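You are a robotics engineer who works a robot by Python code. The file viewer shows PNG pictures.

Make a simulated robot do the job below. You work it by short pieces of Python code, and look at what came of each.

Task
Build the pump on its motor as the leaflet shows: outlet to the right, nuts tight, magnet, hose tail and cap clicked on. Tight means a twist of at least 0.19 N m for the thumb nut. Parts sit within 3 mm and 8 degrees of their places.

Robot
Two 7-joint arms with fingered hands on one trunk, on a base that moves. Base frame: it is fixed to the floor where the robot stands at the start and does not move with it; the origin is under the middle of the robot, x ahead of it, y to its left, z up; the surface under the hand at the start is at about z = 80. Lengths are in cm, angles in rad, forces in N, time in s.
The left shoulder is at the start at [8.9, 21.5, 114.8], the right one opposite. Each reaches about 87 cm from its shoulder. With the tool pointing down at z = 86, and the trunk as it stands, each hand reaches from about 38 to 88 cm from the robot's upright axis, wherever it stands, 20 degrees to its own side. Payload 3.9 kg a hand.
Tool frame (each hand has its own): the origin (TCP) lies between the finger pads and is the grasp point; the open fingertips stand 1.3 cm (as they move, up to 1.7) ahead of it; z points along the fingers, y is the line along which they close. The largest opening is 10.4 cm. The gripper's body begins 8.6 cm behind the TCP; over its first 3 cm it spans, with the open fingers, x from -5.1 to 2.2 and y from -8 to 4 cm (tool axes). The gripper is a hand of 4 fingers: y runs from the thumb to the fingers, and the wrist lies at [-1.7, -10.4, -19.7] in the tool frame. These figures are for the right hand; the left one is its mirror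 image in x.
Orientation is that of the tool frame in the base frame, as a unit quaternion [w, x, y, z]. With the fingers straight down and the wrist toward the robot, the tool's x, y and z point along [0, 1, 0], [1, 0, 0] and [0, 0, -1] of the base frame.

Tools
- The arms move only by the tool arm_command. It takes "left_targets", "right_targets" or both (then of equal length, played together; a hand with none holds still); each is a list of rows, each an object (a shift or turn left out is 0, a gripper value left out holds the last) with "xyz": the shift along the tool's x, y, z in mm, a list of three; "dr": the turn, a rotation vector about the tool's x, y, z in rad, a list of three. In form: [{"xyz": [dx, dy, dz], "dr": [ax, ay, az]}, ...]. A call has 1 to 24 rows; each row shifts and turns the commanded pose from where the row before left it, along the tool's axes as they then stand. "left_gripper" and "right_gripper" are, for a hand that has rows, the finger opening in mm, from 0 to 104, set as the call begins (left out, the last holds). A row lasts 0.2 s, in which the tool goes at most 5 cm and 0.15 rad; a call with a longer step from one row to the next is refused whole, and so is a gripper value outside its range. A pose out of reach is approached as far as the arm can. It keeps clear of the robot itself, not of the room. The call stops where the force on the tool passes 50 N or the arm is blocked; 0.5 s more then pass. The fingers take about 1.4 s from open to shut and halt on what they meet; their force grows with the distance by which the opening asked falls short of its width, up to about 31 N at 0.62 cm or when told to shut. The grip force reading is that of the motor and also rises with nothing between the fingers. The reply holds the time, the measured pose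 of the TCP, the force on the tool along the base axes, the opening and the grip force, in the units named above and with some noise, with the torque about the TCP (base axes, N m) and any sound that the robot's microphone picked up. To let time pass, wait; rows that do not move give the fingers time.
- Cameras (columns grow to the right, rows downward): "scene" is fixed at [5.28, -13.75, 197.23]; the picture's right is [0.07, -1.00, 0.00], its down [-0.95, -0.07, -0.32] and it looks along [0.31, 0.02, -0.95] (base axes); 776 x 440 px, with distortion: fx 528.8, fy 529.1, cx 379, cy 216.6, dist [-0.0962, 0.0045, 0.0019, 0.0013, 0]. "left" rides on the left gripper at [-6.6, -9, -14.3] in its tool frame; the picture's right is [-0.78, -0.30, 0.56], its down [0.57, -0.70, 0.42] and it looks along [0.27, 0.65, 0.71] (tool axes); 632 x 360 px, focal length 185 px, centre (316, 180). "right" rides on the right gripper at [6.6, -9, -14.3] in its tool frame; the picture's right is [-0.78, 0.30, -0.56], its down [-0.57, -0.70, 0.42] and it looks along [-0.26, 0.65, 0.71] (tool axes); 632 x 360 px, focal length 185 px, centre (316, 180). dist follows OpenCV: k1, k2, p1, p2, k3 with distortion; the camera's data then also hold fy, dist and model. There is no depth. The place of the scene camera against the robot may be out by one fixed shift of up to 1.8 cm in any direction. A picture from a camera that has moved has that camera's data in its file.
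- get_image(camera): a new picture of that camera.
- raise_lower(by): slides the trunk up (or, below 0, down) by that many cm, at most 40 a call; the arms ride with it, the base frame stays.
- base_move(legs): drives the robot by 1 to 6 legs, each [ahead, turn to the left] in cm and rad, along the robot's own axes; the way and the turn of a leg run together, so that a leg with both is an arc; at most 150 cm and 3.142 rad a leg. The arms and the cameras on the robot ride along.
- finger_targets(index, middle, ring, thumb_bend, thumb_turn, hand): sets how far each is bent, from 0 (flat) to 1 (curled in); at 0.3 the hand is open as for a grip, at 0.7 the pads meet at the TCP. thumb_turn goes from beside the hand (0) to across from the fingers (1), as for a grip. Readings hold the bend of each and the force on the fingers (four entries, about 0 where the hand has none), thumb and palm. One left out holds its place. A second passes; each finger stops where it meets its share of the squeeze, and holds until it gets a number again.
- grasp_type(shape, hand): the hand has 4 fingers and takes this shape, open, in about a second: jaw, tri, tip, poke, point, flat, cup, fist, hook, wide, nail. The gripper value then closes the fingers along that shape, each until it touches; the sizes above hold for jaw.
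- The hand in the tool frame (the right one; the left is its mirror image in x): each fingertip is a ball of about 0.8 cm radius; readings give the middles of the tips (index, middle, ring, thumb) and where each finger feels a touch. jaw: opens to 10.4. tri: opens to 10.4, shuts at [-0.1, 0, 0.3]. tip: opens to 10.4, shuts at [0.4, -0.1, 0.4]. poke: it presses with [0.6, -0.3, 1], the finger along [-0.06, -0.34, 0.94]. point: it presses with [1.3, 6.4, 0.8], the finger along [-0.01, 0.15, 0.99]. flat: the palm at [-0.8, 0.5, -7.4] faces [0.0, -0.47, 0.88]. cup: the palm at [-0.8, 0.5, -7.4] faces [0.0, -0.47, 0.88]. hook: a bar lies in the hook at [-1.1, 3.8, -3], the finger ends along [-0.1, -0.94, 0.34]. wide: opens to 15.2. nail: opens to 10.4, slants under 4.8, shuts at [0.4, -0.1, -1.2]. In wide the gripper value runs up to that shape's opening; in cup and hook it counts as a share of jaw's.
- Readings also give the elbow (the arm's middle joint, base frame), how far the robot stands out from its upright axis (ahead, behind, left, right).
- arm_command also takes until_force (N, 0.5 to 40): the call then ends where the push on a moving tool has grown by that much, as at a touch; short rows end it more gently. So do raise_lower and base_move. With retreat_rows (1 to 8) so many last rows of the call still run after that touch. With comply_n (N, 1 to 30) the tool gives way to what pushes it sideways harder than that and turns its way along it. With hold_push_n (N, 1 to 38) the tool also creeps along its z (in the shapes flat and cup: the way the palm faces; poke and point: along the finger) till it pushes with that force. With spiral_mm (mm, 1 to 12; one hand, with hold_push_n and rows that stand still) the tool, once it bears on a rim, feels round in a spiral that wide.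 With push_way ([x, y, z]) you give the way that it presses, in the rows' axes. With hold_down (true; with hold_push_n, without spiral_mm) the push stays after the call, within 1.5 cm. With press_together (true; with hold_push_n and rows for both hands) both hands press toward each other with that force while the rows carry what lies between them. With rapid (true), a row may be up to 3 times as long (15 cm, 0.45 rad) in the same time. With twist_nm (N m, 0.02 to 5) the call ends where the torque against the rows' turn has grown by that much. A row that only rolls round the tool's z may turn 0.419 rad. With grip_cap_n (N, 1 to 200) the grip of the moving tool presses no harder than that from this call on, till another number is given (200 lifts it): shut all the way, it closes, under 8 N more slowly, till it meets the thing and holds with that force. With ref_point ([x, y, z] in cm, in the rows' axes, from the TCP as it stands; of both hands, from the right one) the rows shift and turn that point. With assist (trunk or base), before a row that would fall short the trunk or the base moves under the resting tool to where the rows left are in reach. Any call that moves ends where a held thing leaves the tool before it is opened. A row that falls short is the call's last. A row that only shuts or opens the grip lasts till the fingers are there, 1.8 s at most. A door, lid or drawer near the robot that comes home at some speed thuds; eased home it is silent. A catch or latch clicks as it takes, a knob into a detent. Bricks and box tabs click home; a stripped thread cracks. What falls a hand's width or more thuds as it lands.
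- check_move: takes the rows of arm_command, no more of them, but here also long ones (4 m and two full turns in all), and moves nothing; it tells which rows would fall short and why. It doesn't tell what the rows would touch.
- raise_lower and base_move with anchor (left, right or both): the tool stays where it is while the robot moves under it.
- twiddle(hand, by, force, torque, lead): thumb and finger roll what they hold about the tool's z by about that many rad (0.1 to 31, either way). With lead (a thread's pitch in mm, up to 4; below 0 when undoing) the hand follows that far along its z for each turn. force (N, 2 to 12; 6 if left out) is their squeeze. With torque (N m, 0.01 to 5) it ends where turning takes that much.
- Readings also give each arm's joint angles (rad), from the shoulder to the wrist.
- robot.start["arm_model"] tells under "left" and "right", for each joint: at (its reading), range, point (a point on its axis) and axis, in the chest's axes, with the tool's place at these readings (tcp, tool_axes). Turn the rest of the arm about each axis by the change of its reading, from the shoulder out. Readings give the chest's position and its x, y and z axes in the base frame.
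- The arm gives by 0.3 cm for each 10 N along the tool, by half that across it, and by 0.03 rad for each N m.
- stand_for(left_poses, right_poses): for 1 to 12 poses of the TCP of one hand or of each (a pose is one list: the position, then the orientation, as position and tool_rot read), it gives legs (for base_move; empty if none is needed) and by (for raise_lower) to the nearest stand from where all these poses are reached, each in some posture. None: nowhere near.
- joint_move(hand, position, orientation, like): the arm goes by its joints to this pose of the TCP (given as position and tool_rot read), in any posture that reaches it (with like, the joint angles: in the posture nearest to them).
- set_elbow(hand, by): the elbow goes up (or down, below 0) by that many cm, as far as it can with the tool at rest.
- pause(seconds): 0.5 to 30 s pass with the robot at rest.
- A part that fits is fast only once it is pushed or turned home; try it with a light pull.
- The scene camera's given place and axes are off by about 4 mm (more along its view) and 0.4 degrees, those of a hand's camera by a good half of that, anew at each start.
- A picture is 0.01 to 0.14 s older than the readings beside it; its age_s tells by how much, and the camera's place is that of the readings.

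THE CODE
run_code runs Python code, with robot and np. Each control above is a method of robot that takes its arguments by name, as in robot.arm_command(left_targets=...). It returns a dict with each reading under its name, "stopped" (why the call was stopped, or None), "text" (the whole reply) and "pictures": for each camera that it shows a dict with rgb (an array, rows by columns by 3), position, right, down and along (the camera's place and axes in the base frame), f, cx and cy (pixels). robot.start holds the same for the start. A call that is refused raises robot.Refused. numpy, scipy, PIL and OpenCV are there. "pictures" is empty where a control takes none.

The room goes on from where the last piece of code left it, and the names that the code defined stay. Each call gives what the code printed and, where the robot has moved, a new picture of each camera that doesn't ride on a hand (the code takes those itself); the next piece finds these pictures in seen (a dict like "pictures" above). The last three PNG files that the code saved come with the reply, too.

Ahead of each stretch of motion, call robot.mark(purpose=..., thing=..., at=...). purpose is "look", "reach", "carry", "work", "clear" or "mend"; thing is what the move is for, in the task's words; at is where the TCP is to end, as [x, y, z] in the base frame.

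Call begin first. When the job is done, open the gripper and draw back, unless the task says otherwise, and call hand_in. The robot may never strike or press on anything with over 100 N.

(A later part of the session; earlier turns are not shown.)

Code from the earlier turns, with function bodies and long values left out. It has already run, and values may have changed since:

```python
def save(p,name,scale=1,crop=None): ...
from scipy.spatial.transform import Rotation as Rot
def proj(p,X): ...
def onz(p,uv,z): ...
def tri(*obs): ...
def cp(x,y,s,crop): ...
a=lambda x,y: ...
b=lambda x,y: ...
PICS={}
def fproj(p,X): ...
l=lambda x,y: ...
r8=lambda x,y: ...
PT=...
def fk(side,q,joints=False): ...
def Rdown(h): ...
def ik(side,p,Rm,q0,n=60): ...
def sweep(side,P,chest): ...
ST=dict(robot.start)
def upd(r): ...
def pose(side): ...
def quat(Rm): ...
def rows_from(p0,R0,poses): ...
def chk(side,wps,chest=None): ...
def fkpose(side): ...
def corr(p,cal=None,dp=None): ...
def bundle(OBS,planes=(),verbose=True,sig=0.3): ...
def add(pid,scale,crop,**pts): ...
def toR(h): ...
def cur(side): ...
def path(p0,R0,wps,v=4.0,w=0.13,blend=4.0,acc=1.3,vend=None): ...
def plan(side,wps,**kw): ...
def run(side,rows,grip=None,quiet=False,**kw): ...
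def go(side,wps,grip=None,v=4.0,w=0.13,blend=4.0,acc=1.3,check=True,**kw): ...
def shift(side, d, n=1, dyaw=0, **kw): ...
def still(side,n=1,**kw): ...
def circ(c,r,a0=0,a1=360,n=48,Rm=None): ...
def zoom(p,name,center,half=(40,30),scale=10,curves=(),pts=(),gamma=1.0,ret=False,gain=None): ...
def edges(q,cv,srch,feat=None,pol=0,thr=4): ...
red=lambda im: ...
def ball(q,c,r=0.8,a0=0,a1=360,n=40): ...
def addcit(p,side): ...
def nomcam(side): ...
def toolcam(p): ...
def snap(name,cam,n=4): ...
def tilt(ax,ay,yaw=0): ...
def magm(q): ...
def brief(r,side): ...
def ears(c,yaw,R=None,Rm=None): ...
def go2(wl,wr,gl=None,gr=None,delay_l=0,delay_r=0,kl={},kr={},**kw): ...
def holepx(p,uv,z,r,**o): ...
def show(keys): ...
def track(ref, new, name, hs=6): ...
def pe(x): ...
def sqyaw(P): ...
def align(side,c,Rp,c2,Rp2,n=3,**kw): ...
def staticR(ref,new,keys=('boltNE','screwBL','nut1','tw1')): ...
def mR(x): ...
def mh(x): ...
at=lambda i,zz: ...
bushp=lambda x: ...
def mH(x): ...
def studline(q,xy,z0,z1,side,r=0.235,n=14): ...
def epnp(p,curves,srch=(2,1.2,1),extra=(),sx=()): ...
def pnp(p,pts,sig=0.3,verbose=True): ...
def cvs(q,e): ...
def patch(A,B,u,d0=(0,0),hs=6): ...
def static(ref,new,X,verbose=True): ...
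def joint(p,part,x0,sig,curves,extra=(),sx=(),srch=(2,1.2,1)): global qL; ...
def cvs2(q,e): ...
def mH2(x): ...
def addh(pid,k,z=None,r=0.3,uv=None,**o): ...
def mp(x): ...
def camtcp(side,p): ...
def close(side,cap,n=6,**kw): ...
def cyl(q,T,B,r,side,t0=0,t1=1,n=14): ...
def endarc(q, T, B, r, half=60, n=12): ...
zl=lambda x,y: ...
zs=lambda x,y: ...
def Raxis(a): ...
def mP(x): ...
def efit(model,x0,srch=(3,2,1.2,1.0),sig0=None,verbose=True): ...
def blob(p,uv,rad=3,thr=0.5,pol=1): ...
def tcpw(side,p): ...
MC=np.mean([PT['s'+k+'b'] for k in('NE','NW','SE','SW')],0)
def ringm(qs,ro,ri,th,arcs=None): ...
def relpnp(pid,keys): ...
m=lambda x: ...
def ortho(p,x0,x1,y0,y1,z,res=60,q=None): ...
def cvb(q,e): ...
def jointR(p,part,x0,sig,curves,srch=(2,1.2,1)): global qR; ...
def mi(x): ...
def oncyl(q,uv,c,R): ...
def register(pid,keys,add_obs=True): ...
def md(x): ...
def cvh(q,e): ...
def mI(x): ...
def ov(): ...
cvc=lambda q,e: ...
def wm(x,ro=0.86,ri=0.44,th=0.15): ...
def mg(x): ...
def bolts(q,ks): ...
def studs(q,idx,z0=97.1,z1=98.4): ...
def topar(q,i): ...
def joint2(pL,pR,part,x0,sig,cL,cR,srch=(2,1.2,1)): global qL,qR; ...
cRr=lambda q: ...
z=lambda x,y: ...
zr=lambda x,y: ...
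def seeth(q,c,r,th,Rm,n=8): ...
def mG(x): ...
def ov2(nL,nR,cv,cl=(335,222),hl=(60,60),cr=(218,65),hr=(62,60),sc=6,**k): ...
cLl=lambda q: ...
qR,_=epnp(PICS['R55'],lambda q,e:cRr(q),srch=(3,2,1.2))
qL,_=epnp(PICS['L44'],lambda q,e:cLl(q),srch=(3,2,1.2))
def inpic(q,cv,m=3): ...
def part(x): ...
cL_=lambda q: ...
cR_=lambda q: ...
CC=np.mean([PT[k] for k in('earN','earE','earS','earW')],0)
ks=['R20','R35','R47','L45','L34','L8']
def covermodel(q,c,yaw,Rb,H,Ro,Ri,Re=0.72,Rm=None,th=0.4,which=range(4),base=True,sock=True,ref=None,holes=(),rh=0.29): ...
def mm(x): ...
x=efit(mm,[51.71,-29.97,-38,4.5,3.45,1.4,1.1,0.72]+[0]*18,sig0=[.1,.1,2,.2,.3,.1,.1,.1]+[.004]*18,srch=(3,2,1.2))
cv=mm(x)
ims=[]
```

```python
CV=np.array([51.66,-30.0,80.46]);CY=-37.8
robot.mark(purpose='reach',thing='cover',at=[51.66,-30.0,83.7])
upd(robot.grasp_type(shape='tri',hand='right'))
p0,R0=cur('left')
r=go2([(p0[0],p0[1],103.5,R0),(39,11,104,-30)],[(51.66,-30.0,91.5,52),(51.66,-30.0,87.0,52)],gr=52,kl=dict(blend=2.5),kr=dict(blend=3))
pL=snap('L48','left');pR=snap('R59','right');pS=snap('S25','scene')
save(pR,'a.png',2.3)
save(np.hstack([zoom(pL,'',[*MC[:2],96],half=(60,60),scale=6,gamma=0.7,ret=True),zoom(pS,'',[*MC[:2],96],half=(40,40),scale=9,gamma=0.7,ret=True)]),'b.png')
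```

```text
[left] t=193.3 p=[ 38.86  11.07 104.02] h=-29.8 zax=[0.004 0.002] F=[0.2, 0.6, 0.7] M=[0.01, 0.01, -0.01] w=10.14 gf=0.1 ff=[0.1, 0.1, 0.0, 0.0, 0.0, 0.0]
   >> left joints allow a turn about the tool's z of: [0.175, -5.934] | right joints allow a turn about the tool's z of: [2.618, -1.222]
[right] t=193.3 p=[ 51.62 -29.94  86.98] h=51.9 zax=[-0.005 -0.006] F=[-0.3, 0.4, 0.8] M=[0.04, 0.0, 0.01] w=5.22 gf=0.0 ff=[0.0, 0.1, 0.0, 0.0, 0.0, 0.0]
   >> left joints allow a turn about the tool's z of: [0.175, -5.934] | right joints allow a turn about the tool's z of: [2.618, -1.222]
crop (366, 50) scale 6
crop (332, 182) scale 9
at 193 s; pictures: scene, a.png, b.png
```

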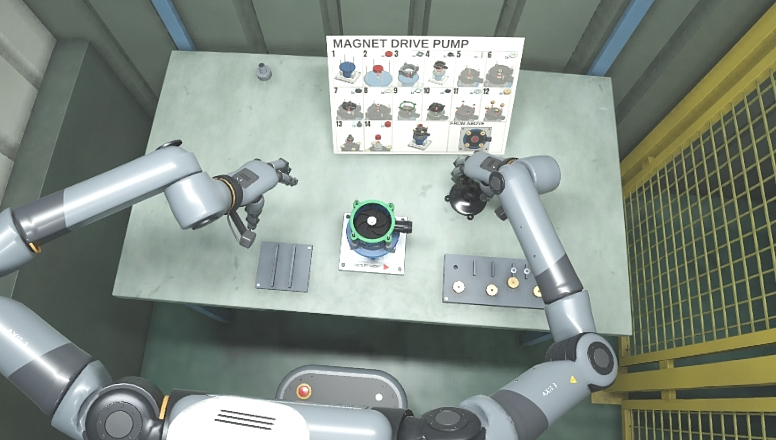

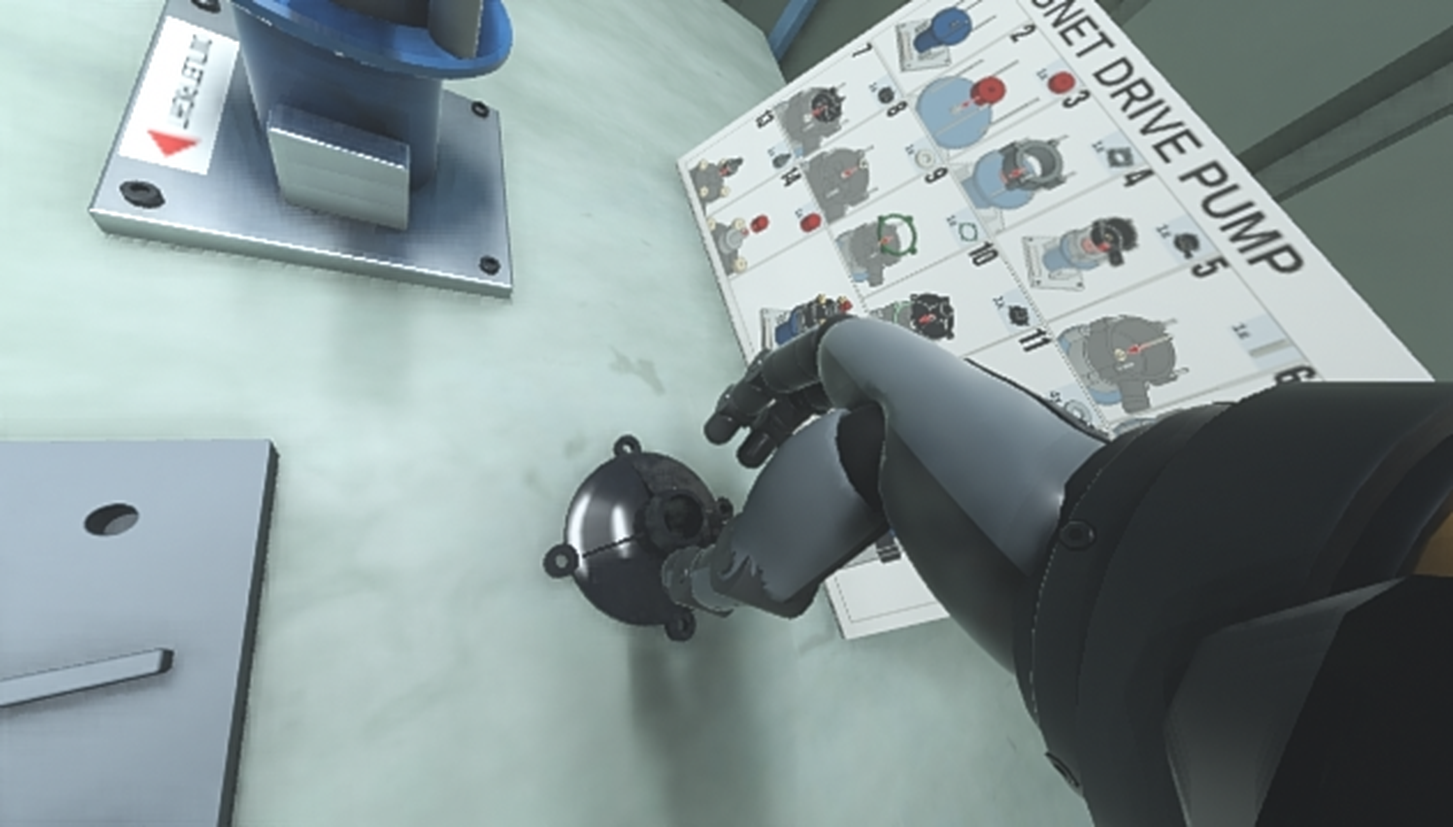

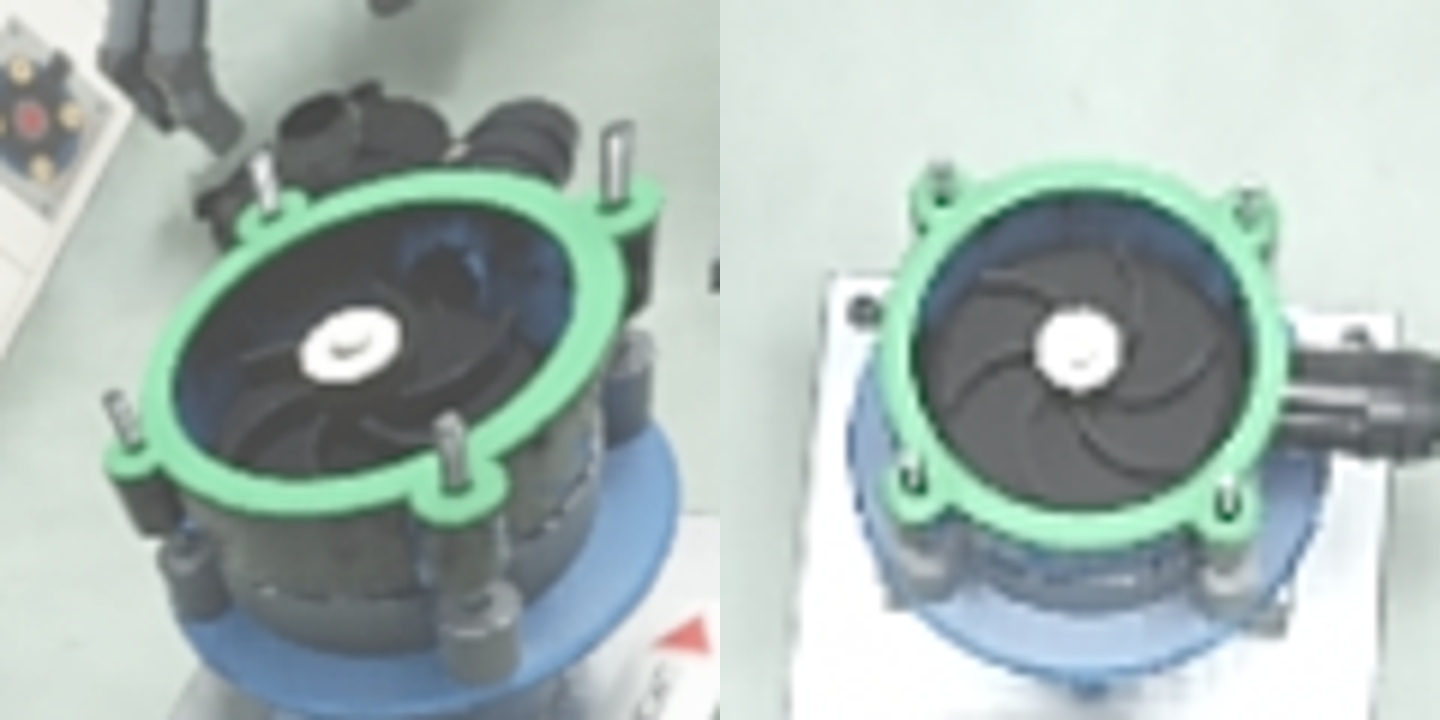

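```python
def coverfit(p,c0,y0,which=(0,1,2,3),tiltfree=False,sig=(.3,.3,.3,3),srch=(3,2,1.2),sockarc=None,basek=None,q=None,verbose=True):
    q=q or corr(p);cam0=np.array(q['position'])
    def m(x):
        Rm=tilt(x[4],x[5]);out=covermodel(q,x[:3],x[3],4.58,3.37,1.4,1.1,0.745,Rm=Rm,which=which,ref=(c0,y0,cam0),sock=False,base=basek is None)
        if basek is not None:
            for a0,a1 in basek: out+=[(q,circ(x[:3]-Rm[:,2]*0.4,4.58,x[3]+a0,x[3]+a1,10,Rm),{})]
        if sockarc: out+=[(q,circ(x[:3]+Rm[:,2]*3.37,1.1,*sockarc,16,Rm),{'thr':1.5})]
        return out
    x=efit(m,[*c0,y0,0,0],sig0=list(sig)+([.05,.05] if tiltfree else [.002,.002]),srch=srch,verbose=verbose);return x,m(x)
x,cv=coverfit(pR,CV,CY,which=(1,2,3),basek=[(153,207),(243,275)],sockarc=(0,200))
zoom(pR,'a.png',CV+[0,0,1],half=(55,55),scale=8,gamma=0.5,curves=[c_[1] for c_ in cv])
tp,Rt=tcpw('right',pR);print(tp,cur('right')[0]);print('tool',Rt.T@(x[:3]+[0,0,3.0]-tp), x[:3]-tp, ST['right_fingertips'])
```

```text
fit [ 51.544 -30.138  80.53  -37.766   0.     -0.   ] sd [0.018 0.012 0.046 0.173 0.002 0.002] med px 0.1 n [9, 4, 13, 8, 6, 10, 10, 13]
a.png crop (233, 173) scale 8
[ 51.354 -30.02   87.007] [ 51.616 -29.936  86.98 ]
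tool [-0.212  0.052  3.477] [ 0.189 -0.118 -6.477] [[1.06, 3.41, 0.42], [-1.06, 3.36, 0.4], [-2.94, -0.68, -5.44], [0.01, -3.5, 0.26]]
at 193 s; pictures: a.png
```

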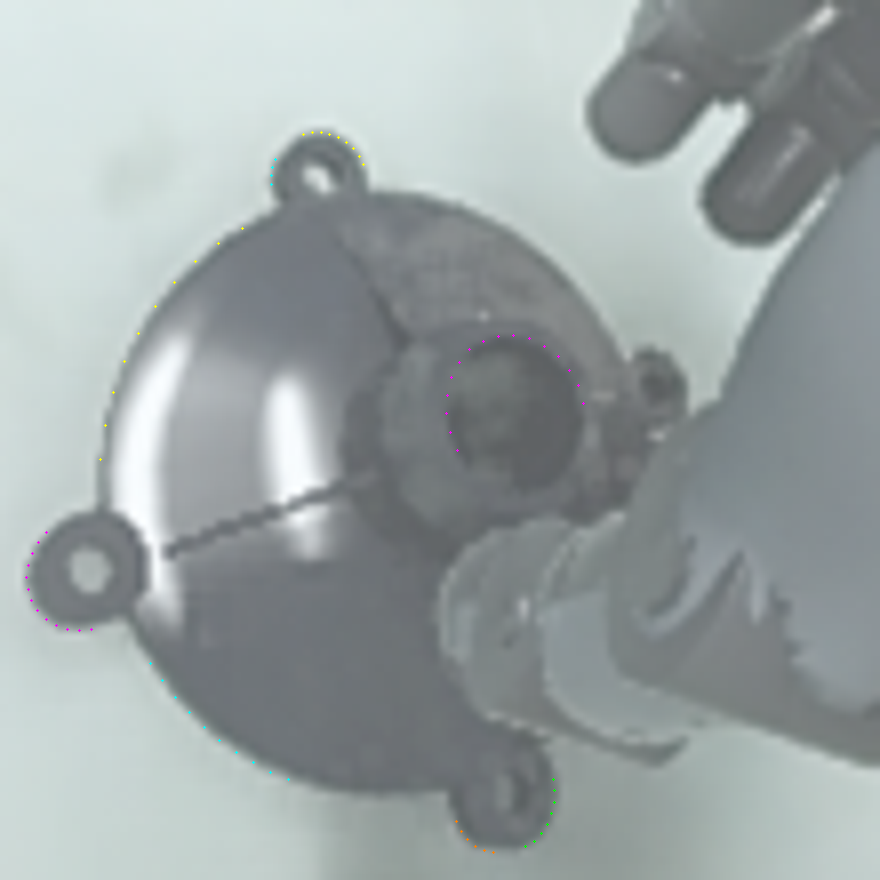

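```python
r=shift('right',[0.03,-0.03,-3.28],n=4,until_force=3,grip=40)
r=close('right',12)
pR=snap('R60','right')
zoom(pR,'a.png',CV+[0,0,1],half=(65,65),scale=7,gamma=0.5)
```

```text
[right] t=195.0 p=[ 51.71 -29.98  83.69] h=51.9 zax=[-0.004 -0.007] F=[-0.1, 0.3, 0.6] M=[-0.01, 0.02, -0.01] w=3.91 gf=0.1 ff=[0.0, 0.1, 0.0, 0.1, 0.0, 0.0]
   >> right joints allow a turn about the tool's z of: [3.316, -1.047]
[right] t=199.6 p=[ 51.7  -29.99  83.73] h=51.9 zax=[-0.004 -0.006] F=[-0.26, -0.22, 0.61] M=[0.02, -0.01, 0.0] w=2.07 gf=8.4 ff=[4.7, 3.5, 0.0, 0.0, 7.8, 0.0]
   touch [[0.59, 1.28, 0.48], [-0.92, 1.23, 0.4], None, [-0.09, -1.52, 0.26]]
   >> right joints allow a turn about the tool's z of: [3.316, -1.047]
   tips [[0.8, 1.74, 0.5], [-1.14, 1.77, 0.42], [-3.03, -0.46, -6.39], [0.0, -2.08, 0.24]]
a.png crop (236, 156) scale 7
at 200 s; pictures: scene, a.png
```

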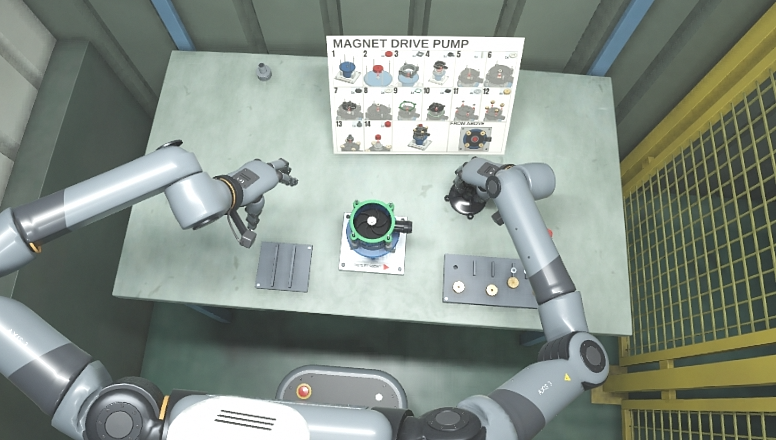

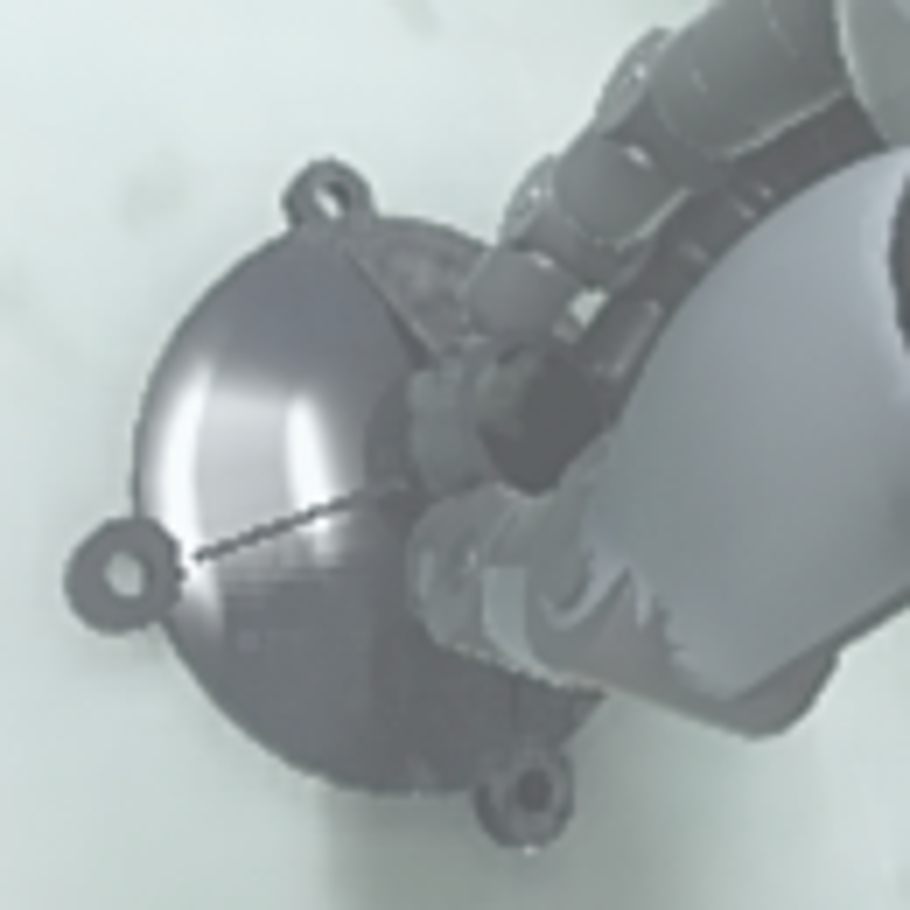

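```python
xg,cv=coverfit(pR,CV,CY,which=(1,2,3),basek=[(153,207),(243,275)],tiltfree=True)
tp,Rt=tcpw('right',pR);CIH=Rt.T@(xg[:3]-tp);print('in hand',CIH)
robot.mark(purpose='carry',thing='cover',at=[38.68,-8.3,100.5])
r=go('right',[(51.7,-30,92,52),(47.5,-23.5,104.8,68),(38.72,-8.2,105.4,89.5),(38.72,-8.2,103.4,89.5)],v=3.5,blend=4)
pL=snap('L49','left');pR=snap('R61','right');pS=snap('S26','scene')
save(np.hstack([zoom(pL,'',[*MC[:2],99],half=(62,62),scale=6,gamma=0.7,ret=True),zoom(pR,'',[*MC[:2],99],half=(62,62),scale=6,gamma=0.7,ret=True)]),'a.png')
zoom(pS,'b.png',[*MC[:2],99],half=(45,45),scale=9,gamma=0.7)
```

```text
fit [ 51.673 -30.081  80.499 -37.093   0.002  -0.005] sd [0.024 0.014 0.043 0.225 0.006 0.016] med px 0.1 n [9, 4, 13, 8, 6, 10, 10]
in hand [-0.174  0.115  3.251]
[right] t=202.8 p=[ 38.78  -8.3  103.3 ] h=89.4 zax=[-0.002  0.   ] F=[-0.6, 1.5, -0.8] M=[0.02, -0.01, -0.02] w=2.2 gf=12.6 ff=[5.7, 5.1, 0.0, 0.0, 10.3, 0.0]
   touch [[0.63, 1.26, 0.38], [-0.92, 1.19, 0.32], None, [-0.14, -1.51, 0.33]]
   >> right joints allow a turn about the tool's z of: [2.967, -2.793]
crop (360, 32) scale 6
crop (228, 164) scale 6
b.png crop (327, 172) scale 9
at 203 s; pictures: scene, a.png, b.png
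```

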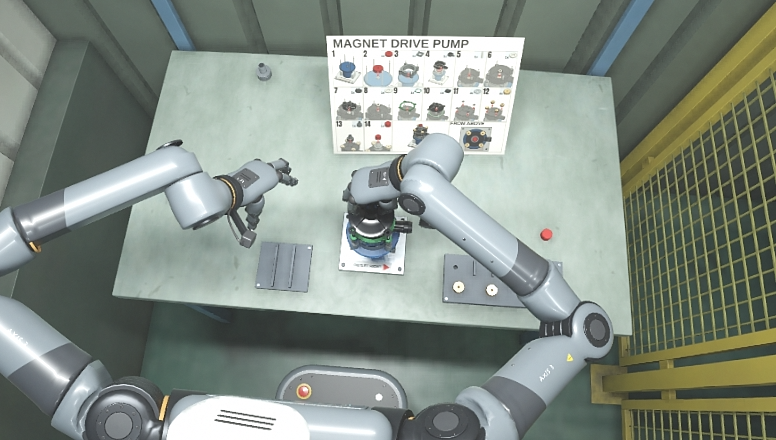

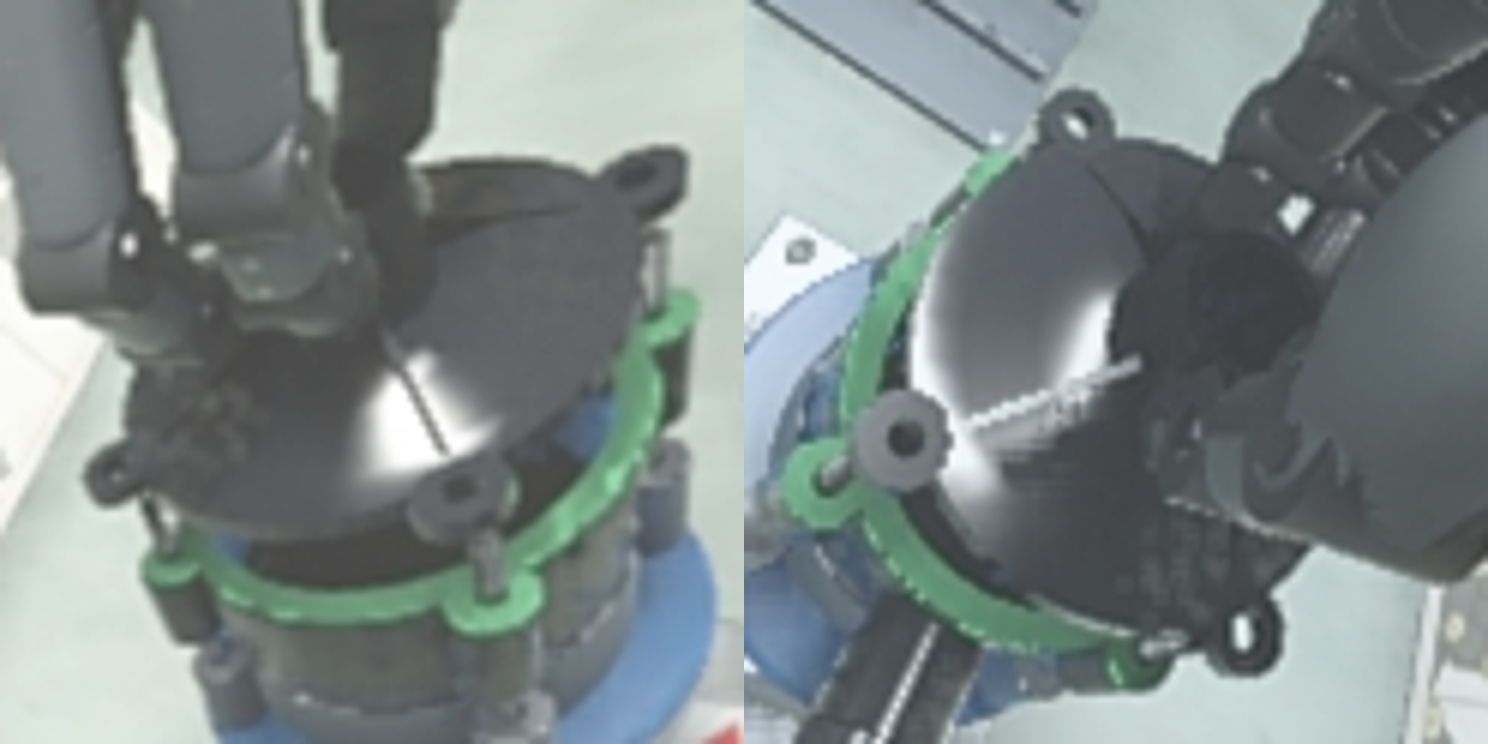

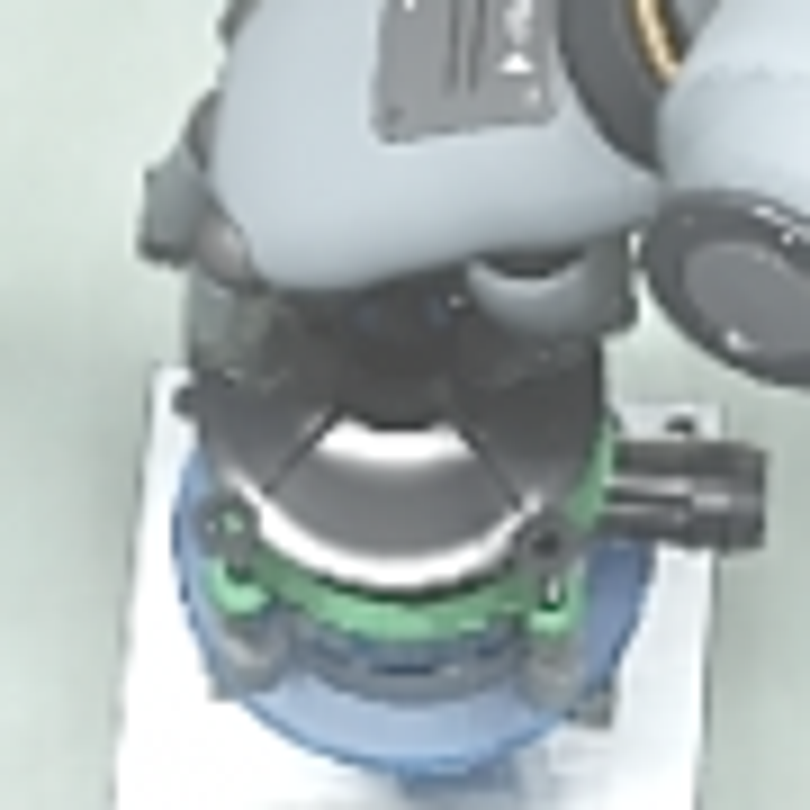

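```python
def earc(q,E,yaw_k,Re,th,cam0,Rm=None,span=85,sel=None):
    Rm=np.eye(3) if Rm is None else Rm;n=Rm[:,2]
    E,E0=E;a0,a00=yaw_k;v=E0-cam0;ae=np.degrees(np.arctan2(v[1],v[0]));t=np.arange(-span,span+1,10.);out=[]
    if sel is not None: t=t[(t>=sel[0])&(t<=sel[1])]
    cs=np.cos(np.radians(t+a00-ae))
    for msk,dz in((cs>0.15,0),(cs<-0.15,-th)):
        tt=t[msk]
        if len(tt)>2 and np.ptp(tt)<=10*(len(tt)-1)+1: out+=[(circ(E+n*dz,Re,tt[0]+a0,tt[-1]+a0,len(tt),Rm),{})]
    return out
green=lambda im:im[...,1]-0.5*(im[...,0]+im[...,2])
# gasket pose from L48 + L47 + R58 with studs
def gas(q,x,cam0,ek,arcs_in=(),arcs_out=()):
    c=np.array([x[0],x[1],x[2]]);E=ears(c,x[3]);E0=ears([*MC[:2],96.86],0);out=[]
    for k in ek: out+=earc(q,(E[k],E0[k]),(45+90*k+x[3],45+90*k),x[4],0.2,cam0)
    for a0,a1,dz in arcs_in: out+=[(circ(c+[0,0,dz],x[5],a0,a1,12),{})]
    for a0,a1,dz in arcs_out: out+=[(circ(c+[0,0,dz],x[6],a0,a1,12),{})]
    return out
cfg={'L48':dict(ek=[0,1,2],ai=[(60,200,0),(-110,-20,-0.2)],ao=[(65,115,-0.2),(-115,-65,0)],st=[0,1,2,3],b=['boltSW']),
     'L47':dict(ek=[2,3],ai=[(-170,-130,0),(-90,30,-0.2)],ao=[(-25,25,0),(-110,-70,0)],st=[2,3],b=[]),
     'R58':dict(ek=[2,3],ai=[(-170,-70,0),(0,90,-0.2)],ao=[(65,115,0),(-115,-65,-0.2)],st=[0,2,3],b=['boltSE'])}
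def mm(x):
    out=[]
    for i,(k,c_) in enumerate(cfg.items()):
        q=corr(PICS[k],None,x[7+6*i:13+6*i]);q['_c']=1;q['k']=k;cam0=np.array(PICS[k]['position'])
        out+=[(q,a_,o) for a_,o in gas(q,x,cam0,c_['ek'],c_['ai'],c_['ao'])+studs(q,c_['st'],97.3,98.4)+[topar(q,j) for j in c_['st']]+bolts(q,c_['b'])]
    return out
x0=np.r_[38.7,-8.3,96.86,-0.2,0.75,3.9,4.53,np.concatenate([PICS[k].get('dp',np.zeros(6)) for k in cfg])]
x=efit(mm,x0,sig0=[.05,.05,.1,1,.05,.1,.1]+([.08]*3+[.002]*3)*3,srch=(3,2,1.2));GX=x[:7].copy()
for i,k in enumerate(cfg): PICS[k]['dp']=x[7+6*i:13+6*i]
cv=mm(x);ims=[]
for k in cfg:
    q=[c_[0] for c_ in cv if c_[0]['k']==k][0]
    ims.append(zoom(q,'',[*MC[:2],97],half=(50,55),scale=5,gamma=0.7,ret=True,curves=[c_[1] for c_ in cv if c_[0]['k']==k]))
save(np.hstack(ims),'a.png')
```

```text
fit [38.708 -8.315 96.914 -0.232  0.726  3.915  4.519  0.087 -0.044  0.095 -0.    -0.    -0.001  0.076 -0.11  -0.102 -0.001  0.     0.     0.049 -0.039  0.109
 -0.001 -0.    -0.   ] sd [0.013 0.012 0.017 0.153 0.01  0.013 0.013 0.04  0.043 0.042 0.001 0.001 0.001 0.032 0.032 0.049 0.002 0.002 0.002 0.043 0.042 0.045 0.001 0.001 0.001] med px 0.18 n [6, 6, 15, 9, 6, 12, 12, 12, 12, 8, 7, 7, 8, 8, 6, 8, 7, 6, 6, 6, 0, 16, 16, 11, 4, 11, 12, 12, 9, 1, 8, 4, 5, 6, 2, 15, 8, 7, 12, 12, 12, 12, 8, 7, 4, 3, 2, 1, 6, 3, 4, 16]
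crop (375, 50) scale 5
crop (270, 162) scale 5
crop (166, 14) scale 5
at 203 s; pictures: a.png
```

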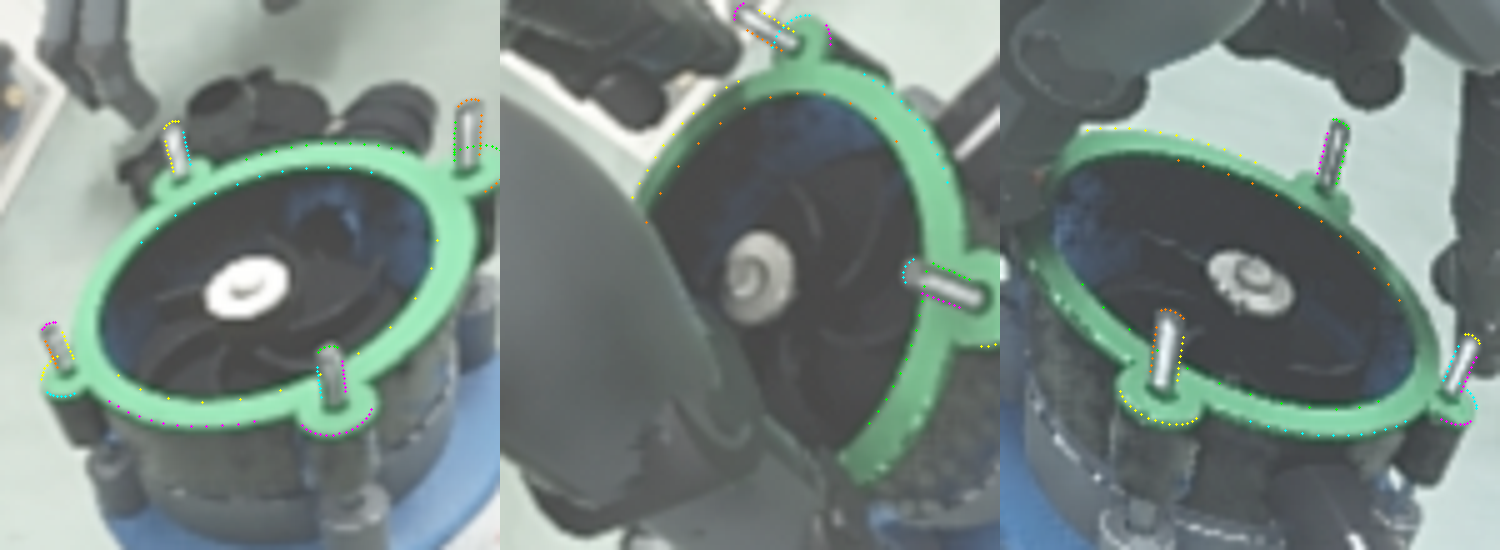

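```python
def cov(q,x,cam0,c0,ek,basek=(),holes=(),sel={}):
    Rm=tilt(x[4],x[5]);c=np.array(x[:3]);E=ears(c,x[3],None,Rm);E0=ears(c0,0);out=[]
    for k in ek: out+=earc(q,(E[k],E0[k]),(45+90*k+x[3],45+90*k),0.745,0.4,cam0,Rm,sel=sel.get(k))
    for a0,a1,dz in basek: out+=[(circ(c+Rm[:,2]*dz,4.58,a0,a1,12,Rm),{})]
    for k in holes:
        v=E0[k]-cam0;ae=np.degrees(np.arctan2(v[1],v[0]));out+=[(circ(E[k],0.29,ae+120,ae+240,6,Rm),{})]
    return [(q,a_,o) for a_,o in out]
camL=np.array(pL['position']);camRr=np.array(pR['position'])
c0=np.array([38.78,-8.2,100.05])
part=lambda x:cov(qL,x,camL,c0,[0,1,2],[(62,115,-0.4)],sel={0:(-85,85),1:(-85,85),2:(-85,85)})+cov(qR,x,camRr,c0,[1,2,3],[(152,208,-0.4),(-118,-62,-0.4)],holes=[1,2,3])
cL_=lambda q:gas(q,GX,camL,[0,1],[(65,190,0)],[(65,115,-0.2),(155,205,-0.2)])+studs(q,[0,1,2],97.3,98.2)+[topar(q,2)]+bolts(q,['boltSW'])
cR_=lambda q:gas(q,GX,camRr,[2,3],[(160,200,0),(-130,-85,0)],[(155,205,-0.2),(-115,-65,-0.2)])+studs(q,[3],97.3,98.4)+studs(q,[2],97.1,97.9)+bolts(q,['boltSW'])
pL['dp']=PICS['L48']['dp'].copy()
x,cv=joint2(pL,pR,part,[*c0,0,0,0],[.3,.3,.3,3,.06,.06],cL_,cR_,srch=(4,3,2,1.2))
ov2(0,0,cv,cl=(422,94),hl=(62,62),cr=(280,226),hr=(62,62))
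```

```text
pose [ 38.931  -8.127 100.169  -0.57   -0.016   0.   ] dp [ 0.05 -0.06  0.09] [ 0.03 -0.04 -0.04]
crop (360, 32) scale 6
crop (218, 164) scale 6
at 203 s; pictures: a.png
```

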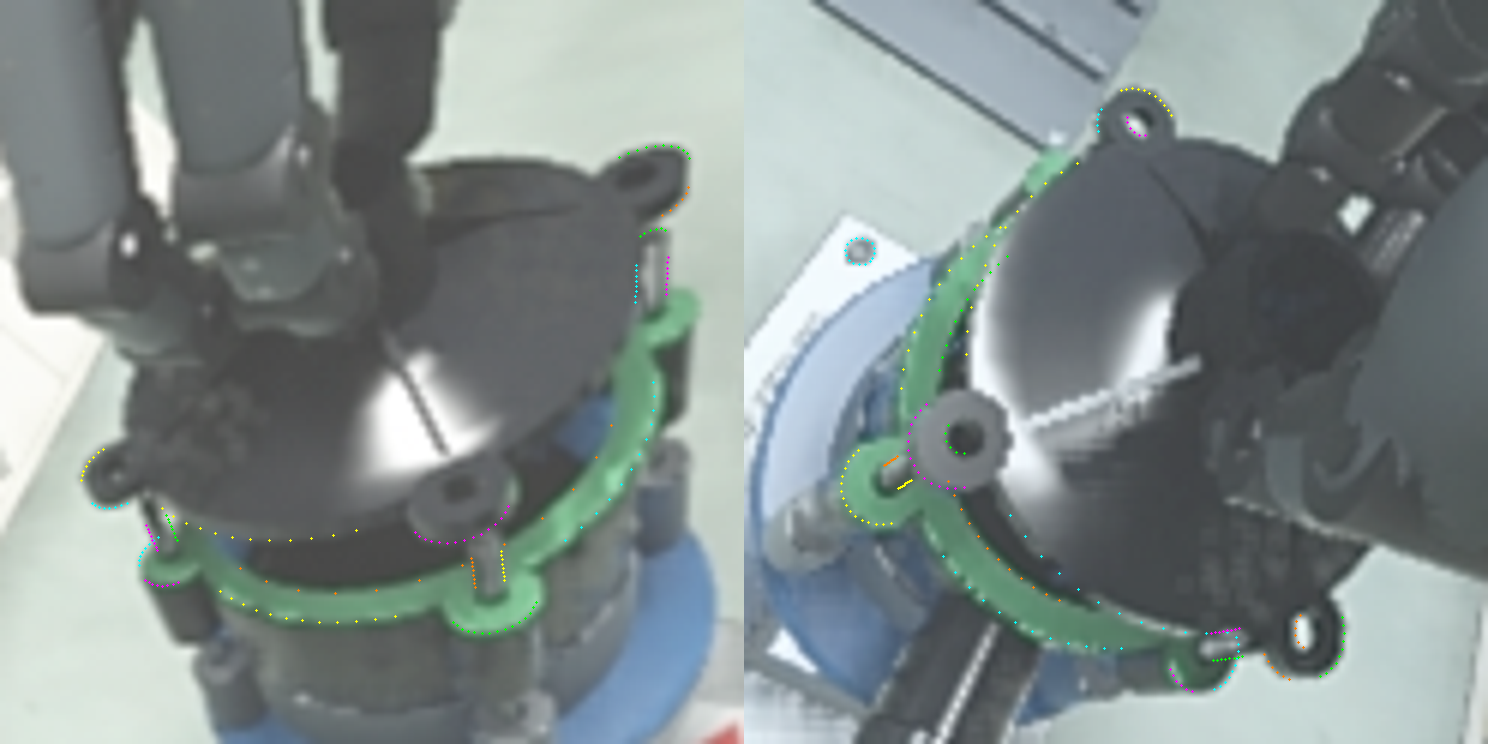

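```python
Rz=lambda d:Rot.from_euler('z',d,degrees=True).as_matrix()
r=align('right',x[:3],tilt(x[4],x[5])@Rz(x[3]),np.array([38.69,-8.32,99.45]),Rz(-0.2),n=2)
pL=snap('L50','left');pR=snap('R62','right');pL['dp']=PICS['L49']['dp'].copy();camRr=np.array(pR['position'])
c0=np.array([38.69,-8.32,99.45])
cL_=lambda q:gas(q,GX,camL,[0,1],[(80,120,0),(160,190,0)],[(65,115,-0.2),(155,205,-0.2)])+studs(q,[0,1,2],97.3,97.9)+bolts(q,['boltSW'])
cR_=lambda q:gas(q,GX,camRr,[2,3],[],[(155,205,-0.2),(-115,-65,-0.2)])+studs(q,[3],97.3,98.0)+bolts(q,['boltSW'])
x,cv=joint2(pL,pR,part,[*c0,0,0,0],[.3,.3,.3,3,.06,.06],cL_,cR_,srch=(3,2,1.2))
ov2(0,0,cv,cl=(422,94),hl=(62,62),cr=(280,226),hr=(62,62))
```

```text
[right] t=203.6 p=[ 38.45  -8.52 102.63] h=89.8 zax=[-0.002  0.016] F=[-0.3, 0.3, -0.1] M=[-0.07, -0.01, -0.02] w=2.2 gf=11.9 ff=[5.7, 5.1, 0.1, 0.1, 10.3, 0.0]
   touch [[0.63, 1.32, 0.38], [-0.94, 1.23, 0.4], None, [-0.11, -1.51, 0.2]]
   >> right joints allow a turn about the tool's z of: [2.967, -2.793]
pose [38.676 -8.286 99.485  0.012  0.001  0.002] dp [ 0.03 -0.1   0.08] [ 0.08 -0.07 -0.01]
crop (360, 32) scale 6
crop (218, 164) scale 6
at 204 s; pictures: scene, a.png
```

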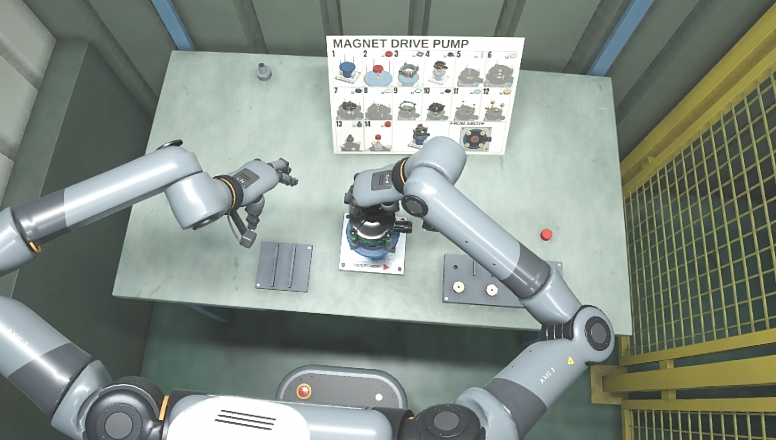

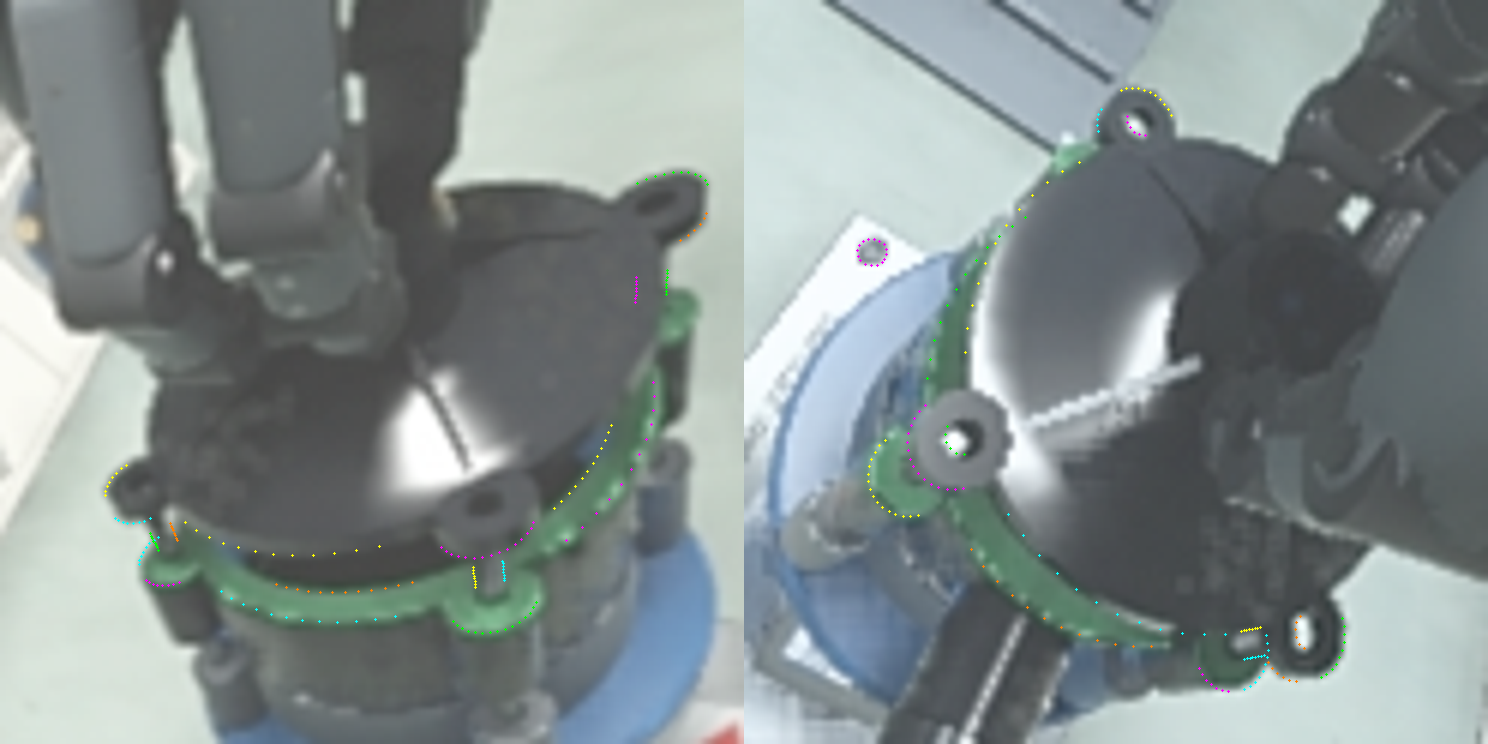

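```python
z0=cur('right')[0][2]
p0,R0=cur('right');ps=[(p0+np.array([0.01,-0.03,-d]),Rz(-0.15)@R0) for d in(0.15,0.3,0.45,0.6,0.8,1.1,1.4,1.7,1.9,2.1,2.3,2.5,2.7)]
r=run('right',rows_from(p0,R0,ps),until_force=4);print(z0-cur('right')[0][2])
pL=snap('L51','left');pR=snap('R63','right');pL['dp']=PICS['L50']['dp'].copy()
save(np.hstack([zoom(pL,'',[*MC[:2],98],half=(62,62),scale=6,gamma=0.7,ret=True),zoom(pR,'',(280,226),half=(62,62),scale=6,gamma=0.7,ret=True)]),'a.png')
```

```text
[right] t=206.7 p=[ 38.34  -8.39 100.51] h=89.8 zax=[-0.004  0.016] F=[-2.4, 0.3, 0.6] M=[0.09, -0.01, -0.04] w=1.87 gf=12.1 ff=[4.1, 5.7, 0.0, 0.1, 9.8, 0.0]
   touch [[0.69, 1.13, 0.35], [-0.67, 1.41, 1.08], None, [0.23, -1.29, 0.22]]
   >> right joints allow a turn about the tool's z of: [2.967, -2.793] | stopped in row 13 (right hand): the force on the tool changed by as much as was asked; the commanded pose now lies on the row's line, as far along as the tool got
2.1264649654972487
crop (362, 38) scale 6
crop (218, 164) scale 6
at 207 s; pictures: scene, a.png
```

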